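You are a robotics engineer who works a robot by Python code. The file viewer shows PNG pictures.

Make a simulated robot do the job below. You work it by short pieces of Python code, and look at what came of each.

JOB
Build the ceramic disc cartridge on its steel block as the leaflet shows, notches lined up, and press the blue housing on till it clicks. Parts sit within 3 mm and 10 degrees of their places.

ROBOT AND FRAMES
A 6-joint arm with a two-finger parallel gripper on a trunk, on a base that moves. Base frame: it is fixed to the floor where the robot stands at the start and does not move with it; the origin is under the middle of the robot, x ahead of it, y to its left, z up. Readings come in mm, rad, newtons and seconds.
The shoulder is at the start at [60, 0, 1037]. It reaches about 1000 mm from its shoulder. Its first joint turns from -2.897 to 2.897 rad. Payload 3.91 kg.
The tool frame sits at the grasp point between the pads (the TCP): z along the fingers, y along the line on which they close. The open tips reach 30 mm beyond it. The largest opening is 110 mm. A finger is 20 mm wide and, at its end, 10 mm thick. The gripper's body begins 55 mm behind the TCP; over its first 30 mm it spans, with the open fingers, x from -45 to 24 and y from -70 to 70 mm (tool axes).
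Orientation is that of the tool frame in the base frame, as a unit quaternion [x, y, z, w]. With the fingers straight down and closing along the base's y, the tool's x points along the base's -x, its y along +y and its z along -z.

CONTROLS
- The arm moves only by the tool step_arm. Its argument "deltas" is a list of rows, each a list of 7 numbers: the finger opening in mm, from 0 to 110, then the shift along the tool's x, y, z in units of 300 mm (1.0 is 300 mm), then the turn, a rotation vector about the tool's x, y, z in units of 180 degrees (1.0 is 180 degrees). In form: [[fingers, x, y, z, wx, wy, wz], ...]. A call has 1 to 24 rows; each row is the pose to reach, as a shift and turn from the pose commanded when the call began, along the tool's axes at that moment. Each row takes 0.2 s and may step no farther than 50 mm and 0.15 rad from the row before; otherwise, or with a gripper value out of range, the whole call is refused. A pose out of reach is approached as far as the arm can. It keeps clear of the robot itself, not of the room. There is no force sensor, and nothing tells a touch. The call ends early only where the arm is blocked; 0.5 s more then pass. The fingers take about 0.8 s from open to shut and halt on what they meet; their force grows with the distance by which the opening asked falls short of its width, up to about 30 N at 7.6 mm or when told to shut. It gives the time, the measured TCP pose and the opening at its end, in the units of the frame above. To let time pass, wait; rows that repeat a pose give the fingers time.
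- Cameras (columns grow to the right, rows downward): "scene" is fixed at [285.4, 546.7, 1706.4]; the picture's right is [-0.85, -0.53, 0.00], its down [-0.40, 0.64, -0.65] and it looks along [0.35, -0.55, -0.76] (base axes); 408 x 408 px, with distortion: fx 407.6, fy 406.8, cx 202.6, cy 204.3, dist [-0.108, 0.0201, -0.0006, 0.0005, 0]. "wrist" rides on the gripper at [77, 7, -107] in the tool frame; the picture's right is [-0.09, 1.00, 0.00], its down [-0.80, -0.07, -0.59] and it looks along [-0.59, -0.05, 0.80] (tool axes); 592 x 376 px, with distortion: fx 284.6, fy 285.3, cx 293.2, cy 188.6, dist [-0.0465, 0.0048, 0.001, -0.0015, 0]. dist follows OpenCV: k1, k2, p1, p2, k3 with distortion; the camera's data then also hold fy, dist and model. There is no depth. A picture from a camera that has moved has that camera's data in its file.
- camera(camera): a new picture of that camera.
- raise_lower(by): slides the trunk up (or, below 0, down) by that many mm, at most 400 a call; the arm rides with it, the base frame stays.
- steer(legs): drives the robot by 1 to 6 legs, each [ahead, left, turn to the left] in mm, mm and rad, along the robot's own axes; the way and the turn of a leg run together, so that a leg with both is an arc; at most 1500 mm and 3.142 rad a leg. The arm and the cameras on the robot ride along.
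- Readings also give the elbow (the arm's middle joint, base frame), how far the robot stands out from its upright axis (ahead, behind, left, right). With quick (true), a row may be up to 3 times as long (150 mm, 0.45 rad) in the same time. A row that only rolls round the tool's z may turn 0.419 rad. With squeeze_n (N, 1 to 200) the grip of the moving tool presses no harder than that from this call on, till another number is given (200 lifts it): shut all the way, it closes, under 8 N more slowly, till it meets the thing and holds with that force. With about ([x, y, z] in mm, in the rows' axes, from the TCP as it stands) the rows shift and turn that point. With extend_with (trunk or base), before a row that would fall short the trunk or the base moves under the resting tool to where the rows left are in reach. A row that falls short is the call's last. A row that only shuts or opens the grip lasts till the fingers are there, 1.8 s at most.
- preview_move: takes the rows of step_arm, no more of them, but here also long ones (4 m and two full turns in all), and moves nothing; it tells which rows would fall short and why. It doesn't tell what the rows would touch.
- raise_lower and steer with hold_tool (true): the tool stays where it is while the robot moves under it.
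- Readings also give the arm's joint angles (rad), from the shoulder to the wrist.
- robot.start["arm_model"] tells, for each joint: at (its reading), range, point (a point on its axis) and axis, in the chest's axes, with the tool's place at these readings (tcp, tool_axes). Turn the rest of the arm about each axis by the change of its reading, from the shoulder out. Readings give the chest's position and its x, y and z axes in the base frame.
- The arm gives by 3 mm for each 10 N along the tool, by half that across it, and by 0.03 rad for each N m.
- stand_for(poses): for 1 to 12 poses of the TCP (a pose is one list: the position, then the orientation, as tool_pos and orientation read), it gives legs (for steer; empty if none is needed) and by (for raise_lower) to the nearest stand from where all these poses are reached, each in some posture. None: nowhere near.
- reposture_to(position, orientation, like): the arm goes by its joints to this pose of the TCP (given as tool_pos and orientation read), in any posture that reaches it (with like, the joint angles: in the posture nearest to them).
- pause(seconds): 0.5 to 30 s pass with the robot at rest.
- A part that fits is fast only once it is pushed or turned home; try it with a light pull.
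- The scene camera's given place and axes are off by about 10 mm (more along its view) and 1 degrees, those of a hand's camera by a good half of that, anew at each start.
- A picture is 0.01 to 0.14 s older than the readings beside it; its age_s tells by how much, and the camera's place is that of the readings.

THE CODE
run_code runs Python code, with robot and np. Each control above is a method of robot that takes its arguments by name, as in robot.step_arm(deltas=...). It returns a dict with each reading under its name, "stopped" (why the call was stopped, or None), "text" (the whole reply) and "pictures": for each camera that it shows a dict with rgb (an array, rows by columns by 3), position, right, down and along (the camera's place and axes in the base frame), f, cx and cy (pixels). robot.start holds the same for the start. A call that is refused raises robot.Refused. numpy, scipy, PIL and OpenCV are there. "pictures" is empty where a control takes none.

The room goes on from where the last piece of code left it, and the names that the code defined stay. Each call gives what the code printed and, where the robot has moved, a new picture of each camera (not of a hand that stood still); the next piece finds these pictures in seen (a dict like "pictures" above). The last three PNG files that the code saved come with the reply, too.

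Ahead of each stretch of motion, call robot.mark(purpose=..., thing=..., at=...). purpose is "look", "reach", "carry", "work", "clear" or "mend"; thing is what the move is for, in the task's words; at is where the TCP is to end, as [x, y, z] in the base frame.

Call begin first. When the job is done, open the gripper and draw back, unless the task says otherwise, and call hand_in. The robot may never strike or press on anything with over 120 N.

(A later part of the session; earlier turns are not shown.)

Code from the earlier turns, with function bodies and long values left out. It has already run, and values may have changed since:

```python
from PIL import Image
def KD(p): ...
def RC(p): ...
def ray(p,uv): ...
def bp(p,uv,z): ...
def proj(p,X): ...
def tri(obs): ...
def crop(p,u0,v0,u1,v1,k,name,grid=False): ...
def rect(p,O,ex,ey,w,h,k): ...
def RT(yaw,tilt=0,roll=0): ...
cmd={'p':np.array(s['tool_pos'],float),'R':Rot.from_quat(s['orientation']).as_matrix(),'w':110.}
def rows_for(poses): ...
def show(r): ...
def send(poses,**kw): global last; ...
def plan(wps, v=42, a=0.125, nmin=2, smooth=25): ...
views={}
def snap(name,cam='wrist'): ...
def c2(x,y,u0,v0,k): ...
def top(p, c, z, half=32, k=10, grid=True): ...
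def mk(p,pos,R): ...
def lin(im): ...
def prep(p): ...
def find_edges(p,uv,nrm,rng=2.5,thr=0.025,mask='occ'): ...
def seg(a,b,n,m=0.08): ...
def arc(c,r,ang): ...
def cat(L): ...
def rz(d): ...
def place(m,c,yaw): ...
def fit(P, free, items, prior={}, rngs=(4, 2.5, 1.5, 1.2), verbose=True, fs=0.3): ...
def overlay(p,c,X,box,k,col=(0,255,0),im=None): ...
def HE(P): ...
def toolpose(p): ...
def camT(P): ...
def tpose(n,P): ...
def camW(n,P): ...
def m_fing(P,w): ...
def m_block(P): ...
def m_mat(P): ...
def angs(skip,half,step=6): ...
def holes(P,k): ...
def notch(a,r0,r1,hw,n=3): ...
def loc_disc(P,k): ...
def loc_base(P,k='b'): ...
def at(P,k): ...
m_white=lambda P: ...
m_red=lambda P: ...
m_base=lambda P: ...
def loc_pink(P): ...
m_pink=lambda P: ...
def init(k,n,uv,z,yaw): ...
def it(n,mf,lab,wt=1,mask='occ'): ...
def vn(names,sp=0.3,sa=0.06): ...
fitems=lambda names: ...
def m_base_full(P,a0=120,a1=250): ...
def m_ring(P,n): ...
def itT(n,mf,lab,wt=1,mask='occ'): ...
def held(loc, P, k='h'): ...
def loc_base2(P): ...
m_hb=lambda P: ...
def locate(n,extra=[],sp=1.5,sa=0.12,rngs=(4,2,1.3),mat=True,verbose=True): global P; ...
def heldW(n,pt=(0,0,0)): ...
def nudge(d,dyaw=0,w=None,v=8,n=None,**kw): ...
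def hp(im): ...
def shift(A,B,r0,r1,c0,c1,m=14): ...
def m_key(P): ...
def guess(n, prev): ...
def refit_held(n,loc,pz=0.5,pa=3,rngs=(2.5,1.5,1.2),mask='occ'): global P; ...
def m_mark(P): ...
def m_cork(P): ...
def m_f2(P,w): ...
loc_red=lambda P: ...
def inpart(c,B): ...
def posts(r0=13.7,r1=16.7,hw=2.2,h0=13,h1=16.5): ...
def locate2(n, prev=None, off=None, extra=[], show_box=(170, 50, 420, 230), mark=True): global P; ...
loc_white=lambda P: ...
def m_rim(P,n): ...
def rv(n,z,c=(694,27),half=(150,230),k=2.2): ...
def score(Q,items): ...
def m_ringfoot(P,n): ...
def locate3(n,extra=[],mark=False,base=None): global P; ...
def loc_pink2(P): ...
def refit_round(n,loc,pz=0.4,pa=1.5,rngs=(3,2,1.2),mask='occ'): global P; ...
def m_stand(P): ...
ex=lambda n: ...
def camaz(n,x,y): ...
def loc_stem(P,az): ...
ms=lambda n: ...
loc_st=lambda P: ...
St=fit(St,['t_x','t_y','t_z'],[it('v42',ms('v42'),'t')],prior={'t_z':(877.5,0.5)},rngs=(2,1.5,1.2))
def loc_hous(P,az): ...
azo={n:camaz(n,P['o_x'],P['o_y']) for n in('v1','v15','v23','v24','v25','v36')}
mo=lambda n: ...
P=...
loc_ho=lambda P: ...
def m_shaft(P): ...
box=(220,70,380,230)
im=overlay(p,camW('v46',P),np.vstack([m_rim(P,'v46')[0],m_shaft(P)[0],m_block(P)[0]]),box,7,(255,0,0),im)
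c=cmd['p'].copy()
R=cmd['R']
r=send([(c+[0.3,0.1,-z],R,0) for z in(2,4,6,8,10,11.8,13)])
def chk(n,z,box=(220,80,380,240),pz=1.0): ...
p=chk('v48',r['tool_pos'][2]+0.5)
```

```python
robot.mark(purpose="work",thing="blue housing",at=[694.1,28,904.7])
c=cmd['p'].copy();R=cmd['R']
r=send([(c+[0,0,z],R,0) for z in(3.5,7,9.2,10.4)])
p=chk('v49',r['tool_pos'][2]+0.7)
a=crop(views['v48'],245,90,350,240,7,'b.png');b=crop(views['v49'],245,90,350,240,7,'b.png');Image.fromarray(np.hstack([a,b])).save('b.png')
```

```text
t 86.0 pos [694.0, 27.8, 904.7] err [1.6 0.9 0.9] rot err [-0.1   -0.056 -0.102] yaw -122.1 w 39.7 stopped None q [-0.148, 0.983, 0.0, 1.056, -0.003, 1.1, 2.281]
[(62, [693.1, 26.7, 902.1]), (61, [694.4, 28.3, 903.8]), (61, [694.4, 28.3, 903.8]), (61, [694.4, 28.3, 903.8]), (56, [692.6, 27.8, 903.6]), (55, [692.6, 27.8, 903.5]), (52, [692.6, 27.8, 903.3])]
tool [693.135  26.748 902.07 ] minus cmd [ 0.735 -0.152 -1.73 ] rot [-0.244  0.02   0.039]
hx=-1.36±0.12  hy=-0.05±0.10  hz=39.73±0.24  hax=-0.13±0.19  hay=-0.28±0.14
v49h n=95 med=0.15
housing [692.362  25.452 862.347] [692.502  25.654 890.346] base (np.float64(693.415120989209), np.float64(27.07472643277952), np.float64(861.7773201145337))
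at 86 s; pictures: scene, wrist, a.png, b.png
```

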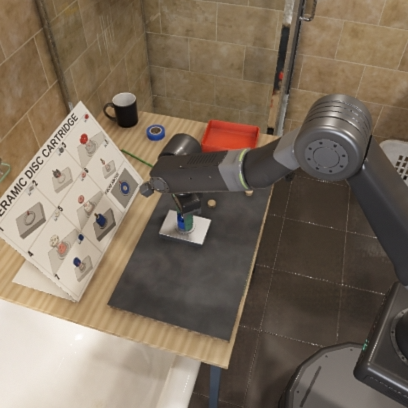

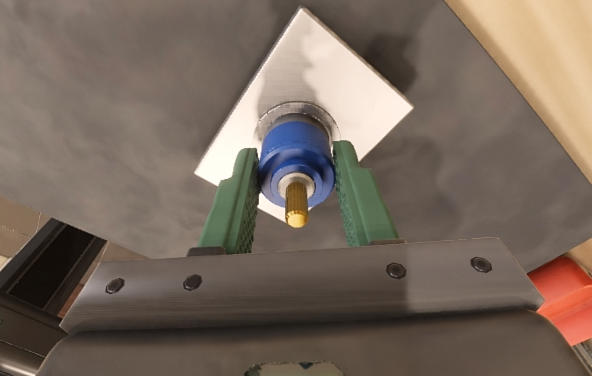

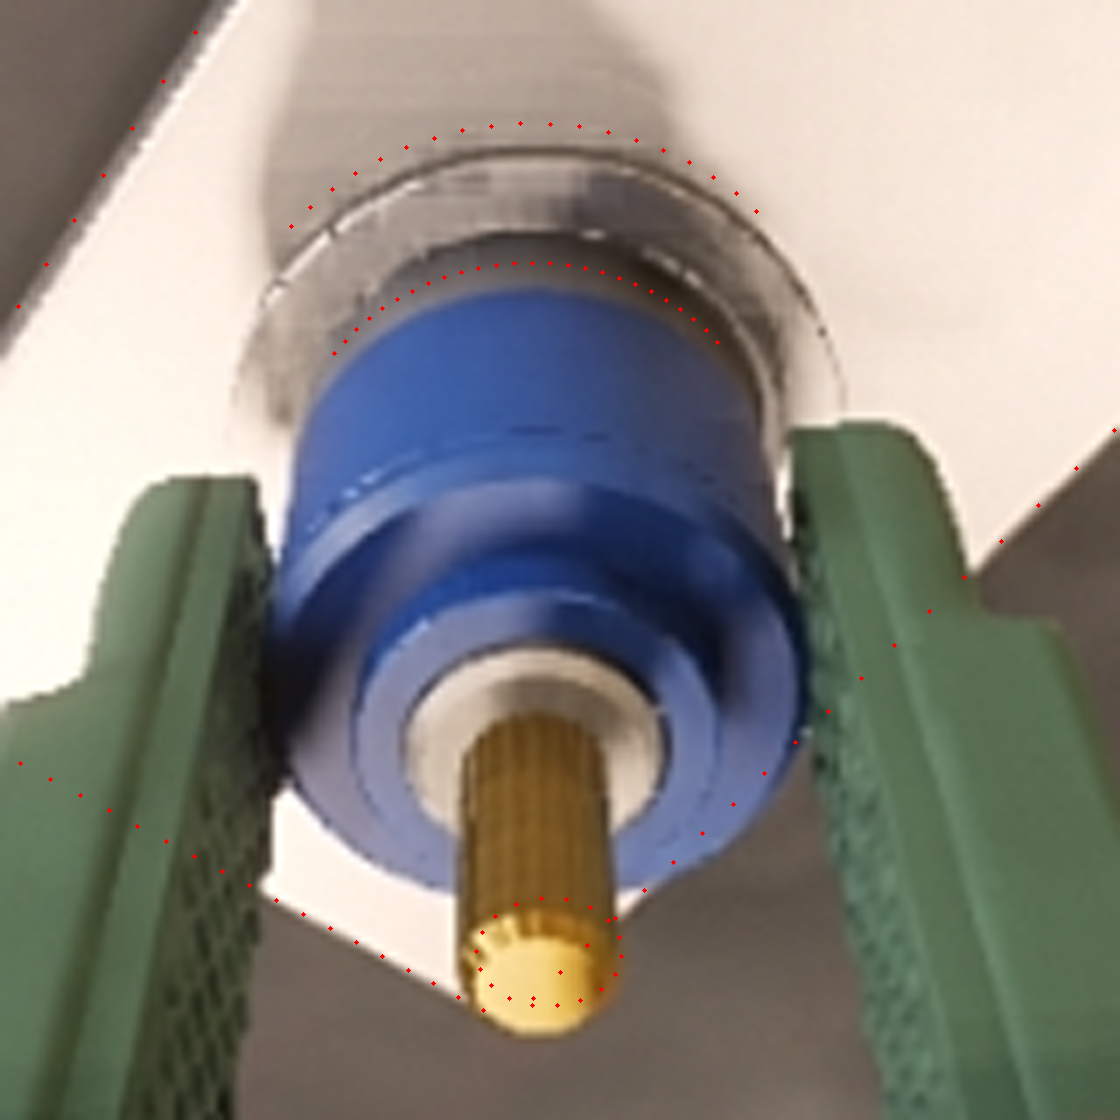

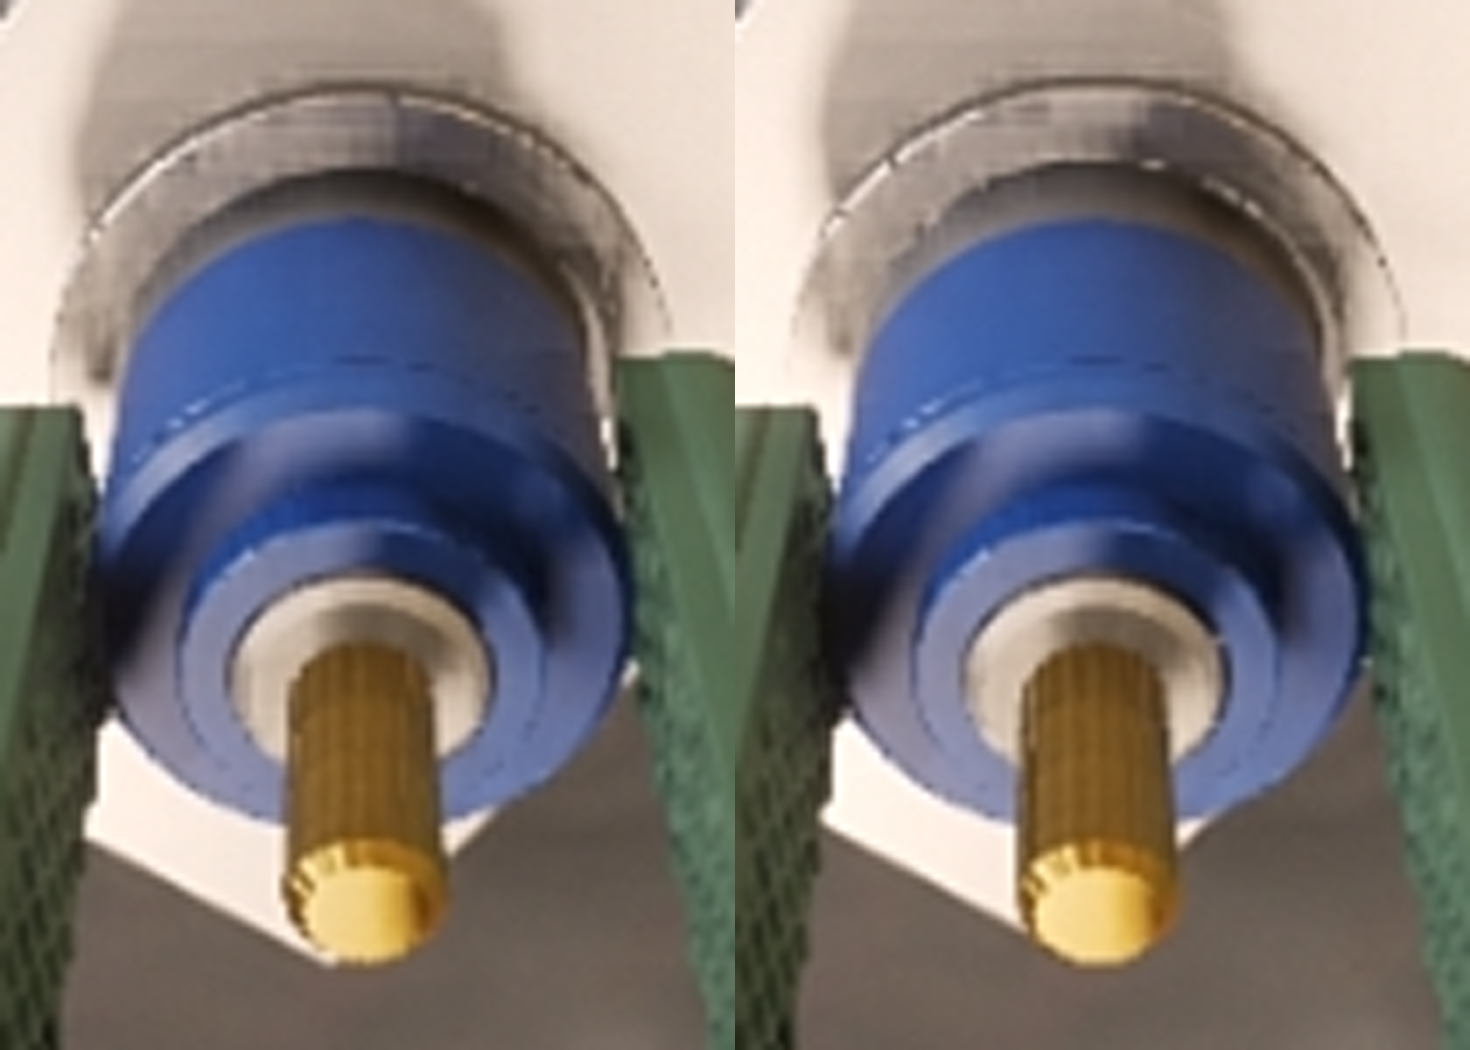

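```python
fr,pr=vn(['v49'],1.8,0.1);Q=dict(P);p0=toolpose(views['v49'])[0]
for k in fr: Q[k]=0.
Q['v49dx'],Q['v49dy'],Q['v49dz']=np.array([694.4,28.3,903.8])-p0
P=fit(Q,fr,[it('v49',m_block,'k'),it('v49',m_mat,'m',0.4)]+ex('v49'),prior=pr,rngs=(1.5,1.2));print(tpose('v49',P)[0],tpose('v48',P)[0])
g=lambda n:views[n]['rgb'].astype(float).mean(-1)
def sh(n0,n1,r0,r1,c0,c1):
    d=shift(g(n0),g(n1),r0,r1,c0,c1,m=8);return (round(-d[0]*2.2,2),round(-d[1]*2.2,2),d[2])
print('shaft top px (rows, cols)',sh('v48','v49',208,230,284,309),'neck',sh('v48','v49',170,200,275,318),'block corner',sh('v48','v49',95,120,398,422),sh('v48','v49',162,188,185,210))
print('for scale, 5.7 mm of slide gave',sh('v47','v48',200,219,286,309) , bp(camT(P),(296,220),-17.5))
for n in('v47','v48','v49'): print(n,views[n]['rgb'][110:125,292:301].mean(1).round().astype(int)[:,[0,2]].T)
S2=snap('s2','scene');crop(S2,155,190,215,250,16,'a.png');
```

```text
v49dx=1.15±0.06  v49dy=0.37±0.06  v49dz=-0.28±0.11  v49ax=0.09±0.06  v49ay=0.07±0.06  v49az=-0.07±0.04
v49k n=79 med=0.13 | v49m n=35 med=0.46
[694.407  28.33  903.842] [694.37   28.099 901.779]
shaft top px (rows, cols) (np.float64(-0.07), np.float64(-0.26), 0.88) neck (np.float64(0.13), np.float64(-0.2), 0.98) block corner (np.float64(-1.06), np.float64(-1.03), 1.0) (np.float64(-1.58), np.float64(0.92), 0.99)
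for scale, 5.7 mm of slide gave (np.float64(3.89), np.float64(-0.97), 0.7) [ -1.519  -0.523 -17.5  ]
v47 [[ 54  58  64  73  83  90  80  69  68  67  63  68  63  60  60]
 [ 44  51  57  64  73  78  67  55  54  59  75 109 128 136 138]]
v48 [[122 118 125 107  49  46  51  57  67  78  80  65  54  52  53]
 [104 101 108  93  39  38  44  49  58  72  88  99 111 121 126]]
v49 [[128 131 134  65  64  71  77  84  91  95  93  76  58  56  57]
 [106 109 114  50  55  62  66  72  78  85  98 107 115 127 132]]
at 86 s; pictures: a.png
```

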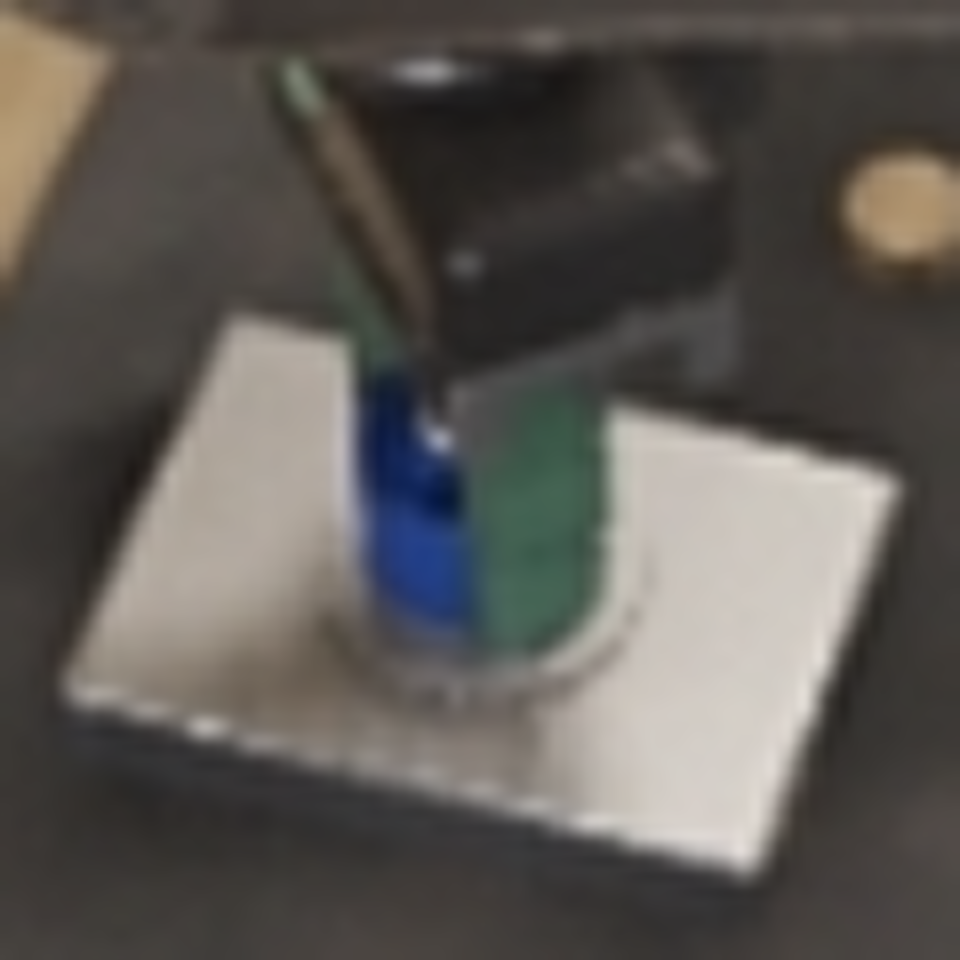

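```python
c=cmd['p'].copy();R=cmd['R']
robot.mark(purpose="carry",thing="cartridge",at=[694.1,28,901.7])
send([(c+[0,0,-1.8],R,0),(c+[0,0,-3.4],R,0)])
robot.mark(purpose="clear",thing="cartridge",at=[640,-40,1010])
send([(cmd['p'],R,62)])
send(plan([(cmd['p']+[0,0,62],R,75)],v=24))
p=snap('v50');locate3('v50',extra=ex('v50'),mark=True)
H=dict(P,o_x=693.5,o_y=27,o_z=862.3);azo['v50']=camaz('v50',693.5,27)
H=fit(H,['o_x','o_y','o_z'],[it('v50',mo('v50'),'o')],rngs=(2.5,1.5,1.2))
Image.fromarray(overlay(p,camW('v50',P),mo('v50')(H)[0],(230,50,370,190),8)).save('a.png')
```

```text
t 86.7 pos [694.3, 27.7, 901.1] err [1.9 0.8 0.7] rot err [-0.156  0.045 -0.102] yaw -122.1 w 39.7 stopped None q [-0.147, 0.988, 0.0, 1.054, -0.002, 1.098, 2.279]
t 87.5 pos [694.8, 27.2, 899.5] err [ 2.4  0.3 -0.9] rot err [-0.156  0.045 -0.102] yaw -122.1 w 61.7 stopped None q [-0.147, 0.99, 0.0, 1.054, -0.002, 1.098, 2.278]
t 89.3 pos [694.5, 27.3, 962.6] err [2.1 0.4 0.2] rot err [-0.211  0.145 -0.102] yaw -122.1 w 78.5 stopped None q [-0.147, 0.913, 0.0, 1.007, -0.002, 1.223, 2.279]
[(122, [695.3, 27.9, 963.6]), (94, [694.2, 27.6, 962.7]), (93, [694.1, 27.6, 962.6]), (93, [694.1, 27.5, 962.6]), (93, [694.1, 27.5, 962.6]), (93, [694.1, 27.5, 962.6]), (93, [694.1, 27.5, 962.6])]
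tool [695.31   27.867 963.618] minus cmd [2.91  0.967 1.218] rot [ 0.016  0.369 -0.191]
o_x=694.05±0.11  o_y=27.37±0.14  o_z=863.45±0.45
v50o n=105 med=0.29
at 89 s; pictures: scene, wrist, a.png
```

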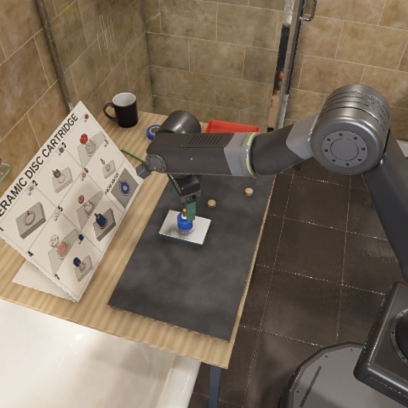

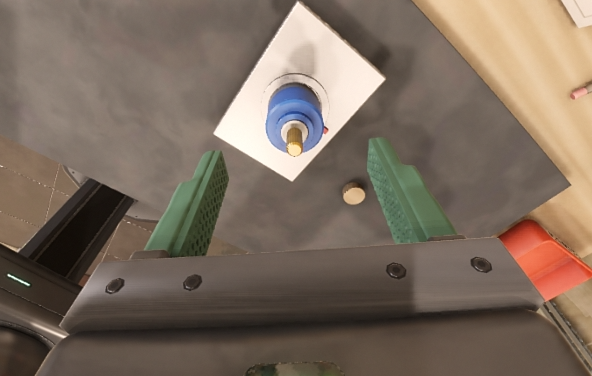

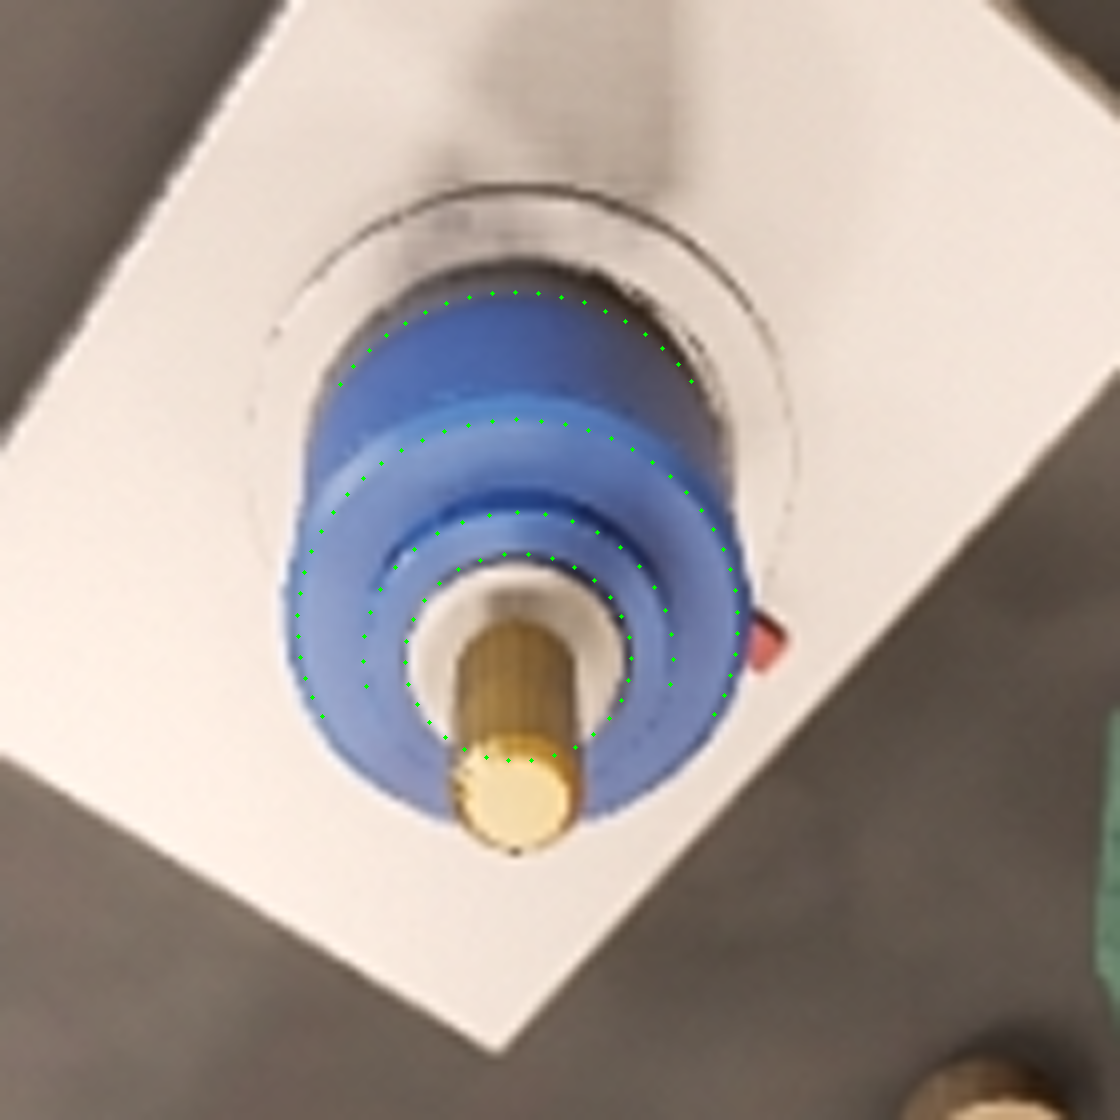

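```python
robot.mark(purpose="clear",thing="cartridge",at=[580,90,1000])
send(plan([((685,32,985),cmd['R'],90),((580,90,1000),cmd['R'],110)],v=38,smooth=14))
p=snap('v51');locate3('v51',extra=ex('v51'),mark=False)
azo['v51']=camaz('v51',693.5,27)
H=fit(dict(P,o_x=693.7,o_y=27.1,o_z=862.5),['o_x','o_y','o_z'],[it(n,mo(n),'o') for n in('v50','v51')],rngs=(2,1.5,1.2))
print('ring centre',P['kx'],P['ky'],'block top',P['kz'])
u,v=proj(camW('v51',P),(693.6,27,880)).astype(int)
crop(p,max(u-60,0),max(v-60,0),min(u+60,592),v+60,8,'a.png');
```

```text
t 90.8 pos [579.9, 89.1, 999.2] err [-0.1 -0.9 -0.8] rot err [-0.089 -0.312 -0.203] yaw -122.2 w 108.7 stopped None q [-0.297, 0.651, 0.0, 1.379, -0.003, 1.105, 2.428]
[(92, [580.2, 90.0, 999.7]), (92, [580.2, 90.0, 999.7]), (92, [580.2, 90.0, 999.7]), (92, [580.2, 90.0, 999.7]), (92, [580.2, 90.0, 999.7]), (92, [580.2, 90.0, 999.7]), (92, [580.2, 90.0, 999.7])]
tool [580.163  89.965 999.69 ] minus cmd [ 0.163 -0.035 -0.31 ] rot [ 0.026 -0.191 -0.064]
o_x=693.61±0.03  o_y=26.86±0.06  o_z=861.79±0.12
v50o n=104 med=0.29 | v51o n=108 med=0.27
ring centre 693.5905111977582 26.962171257667816 block top 850.774041680236
at 91 s; pictures: scene, wrist, a.png
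```

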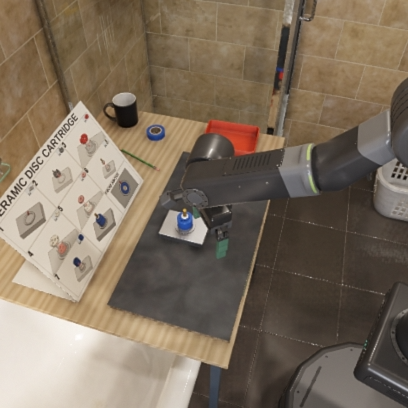

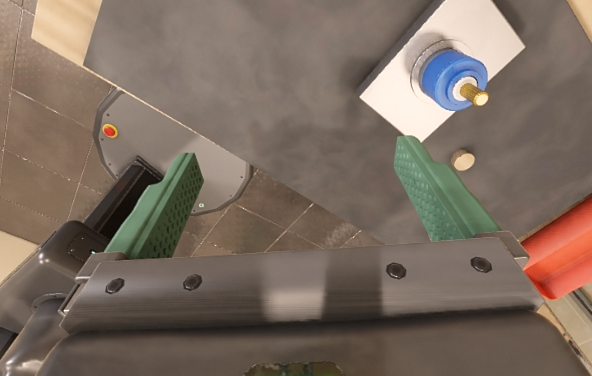

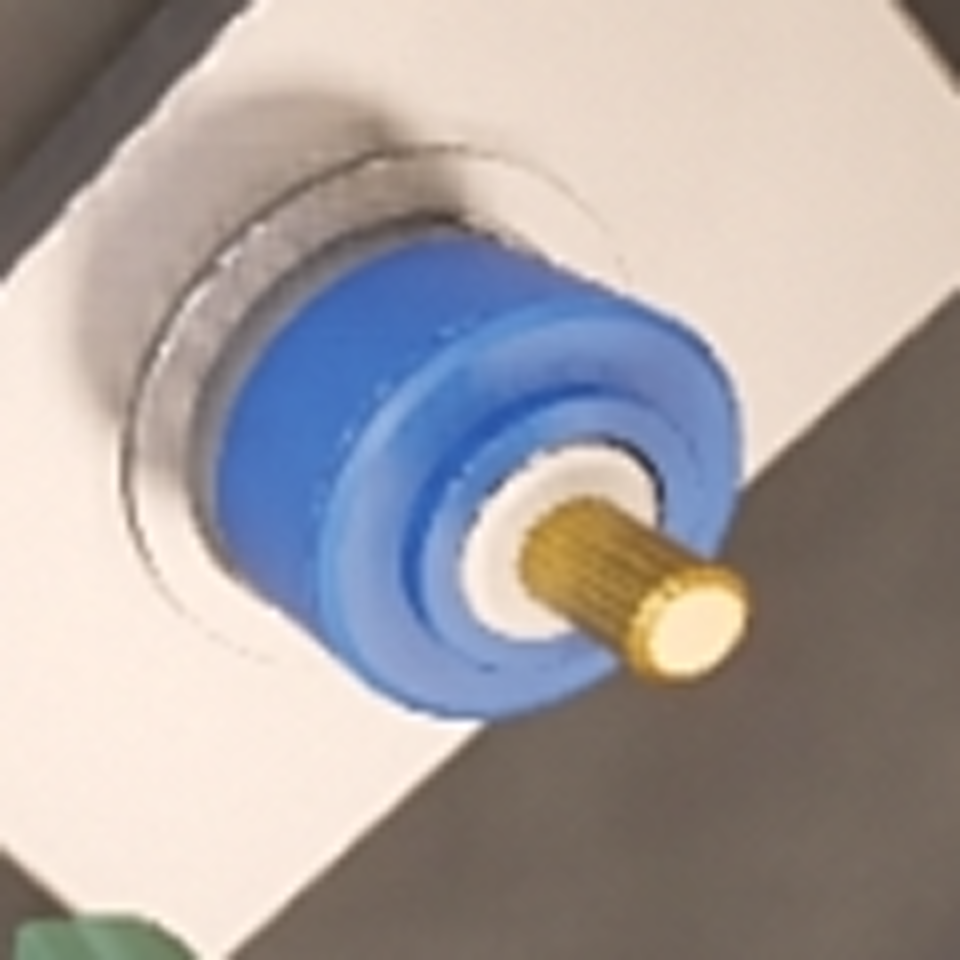

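Request:
hand_in()

```text
Handed in.
```

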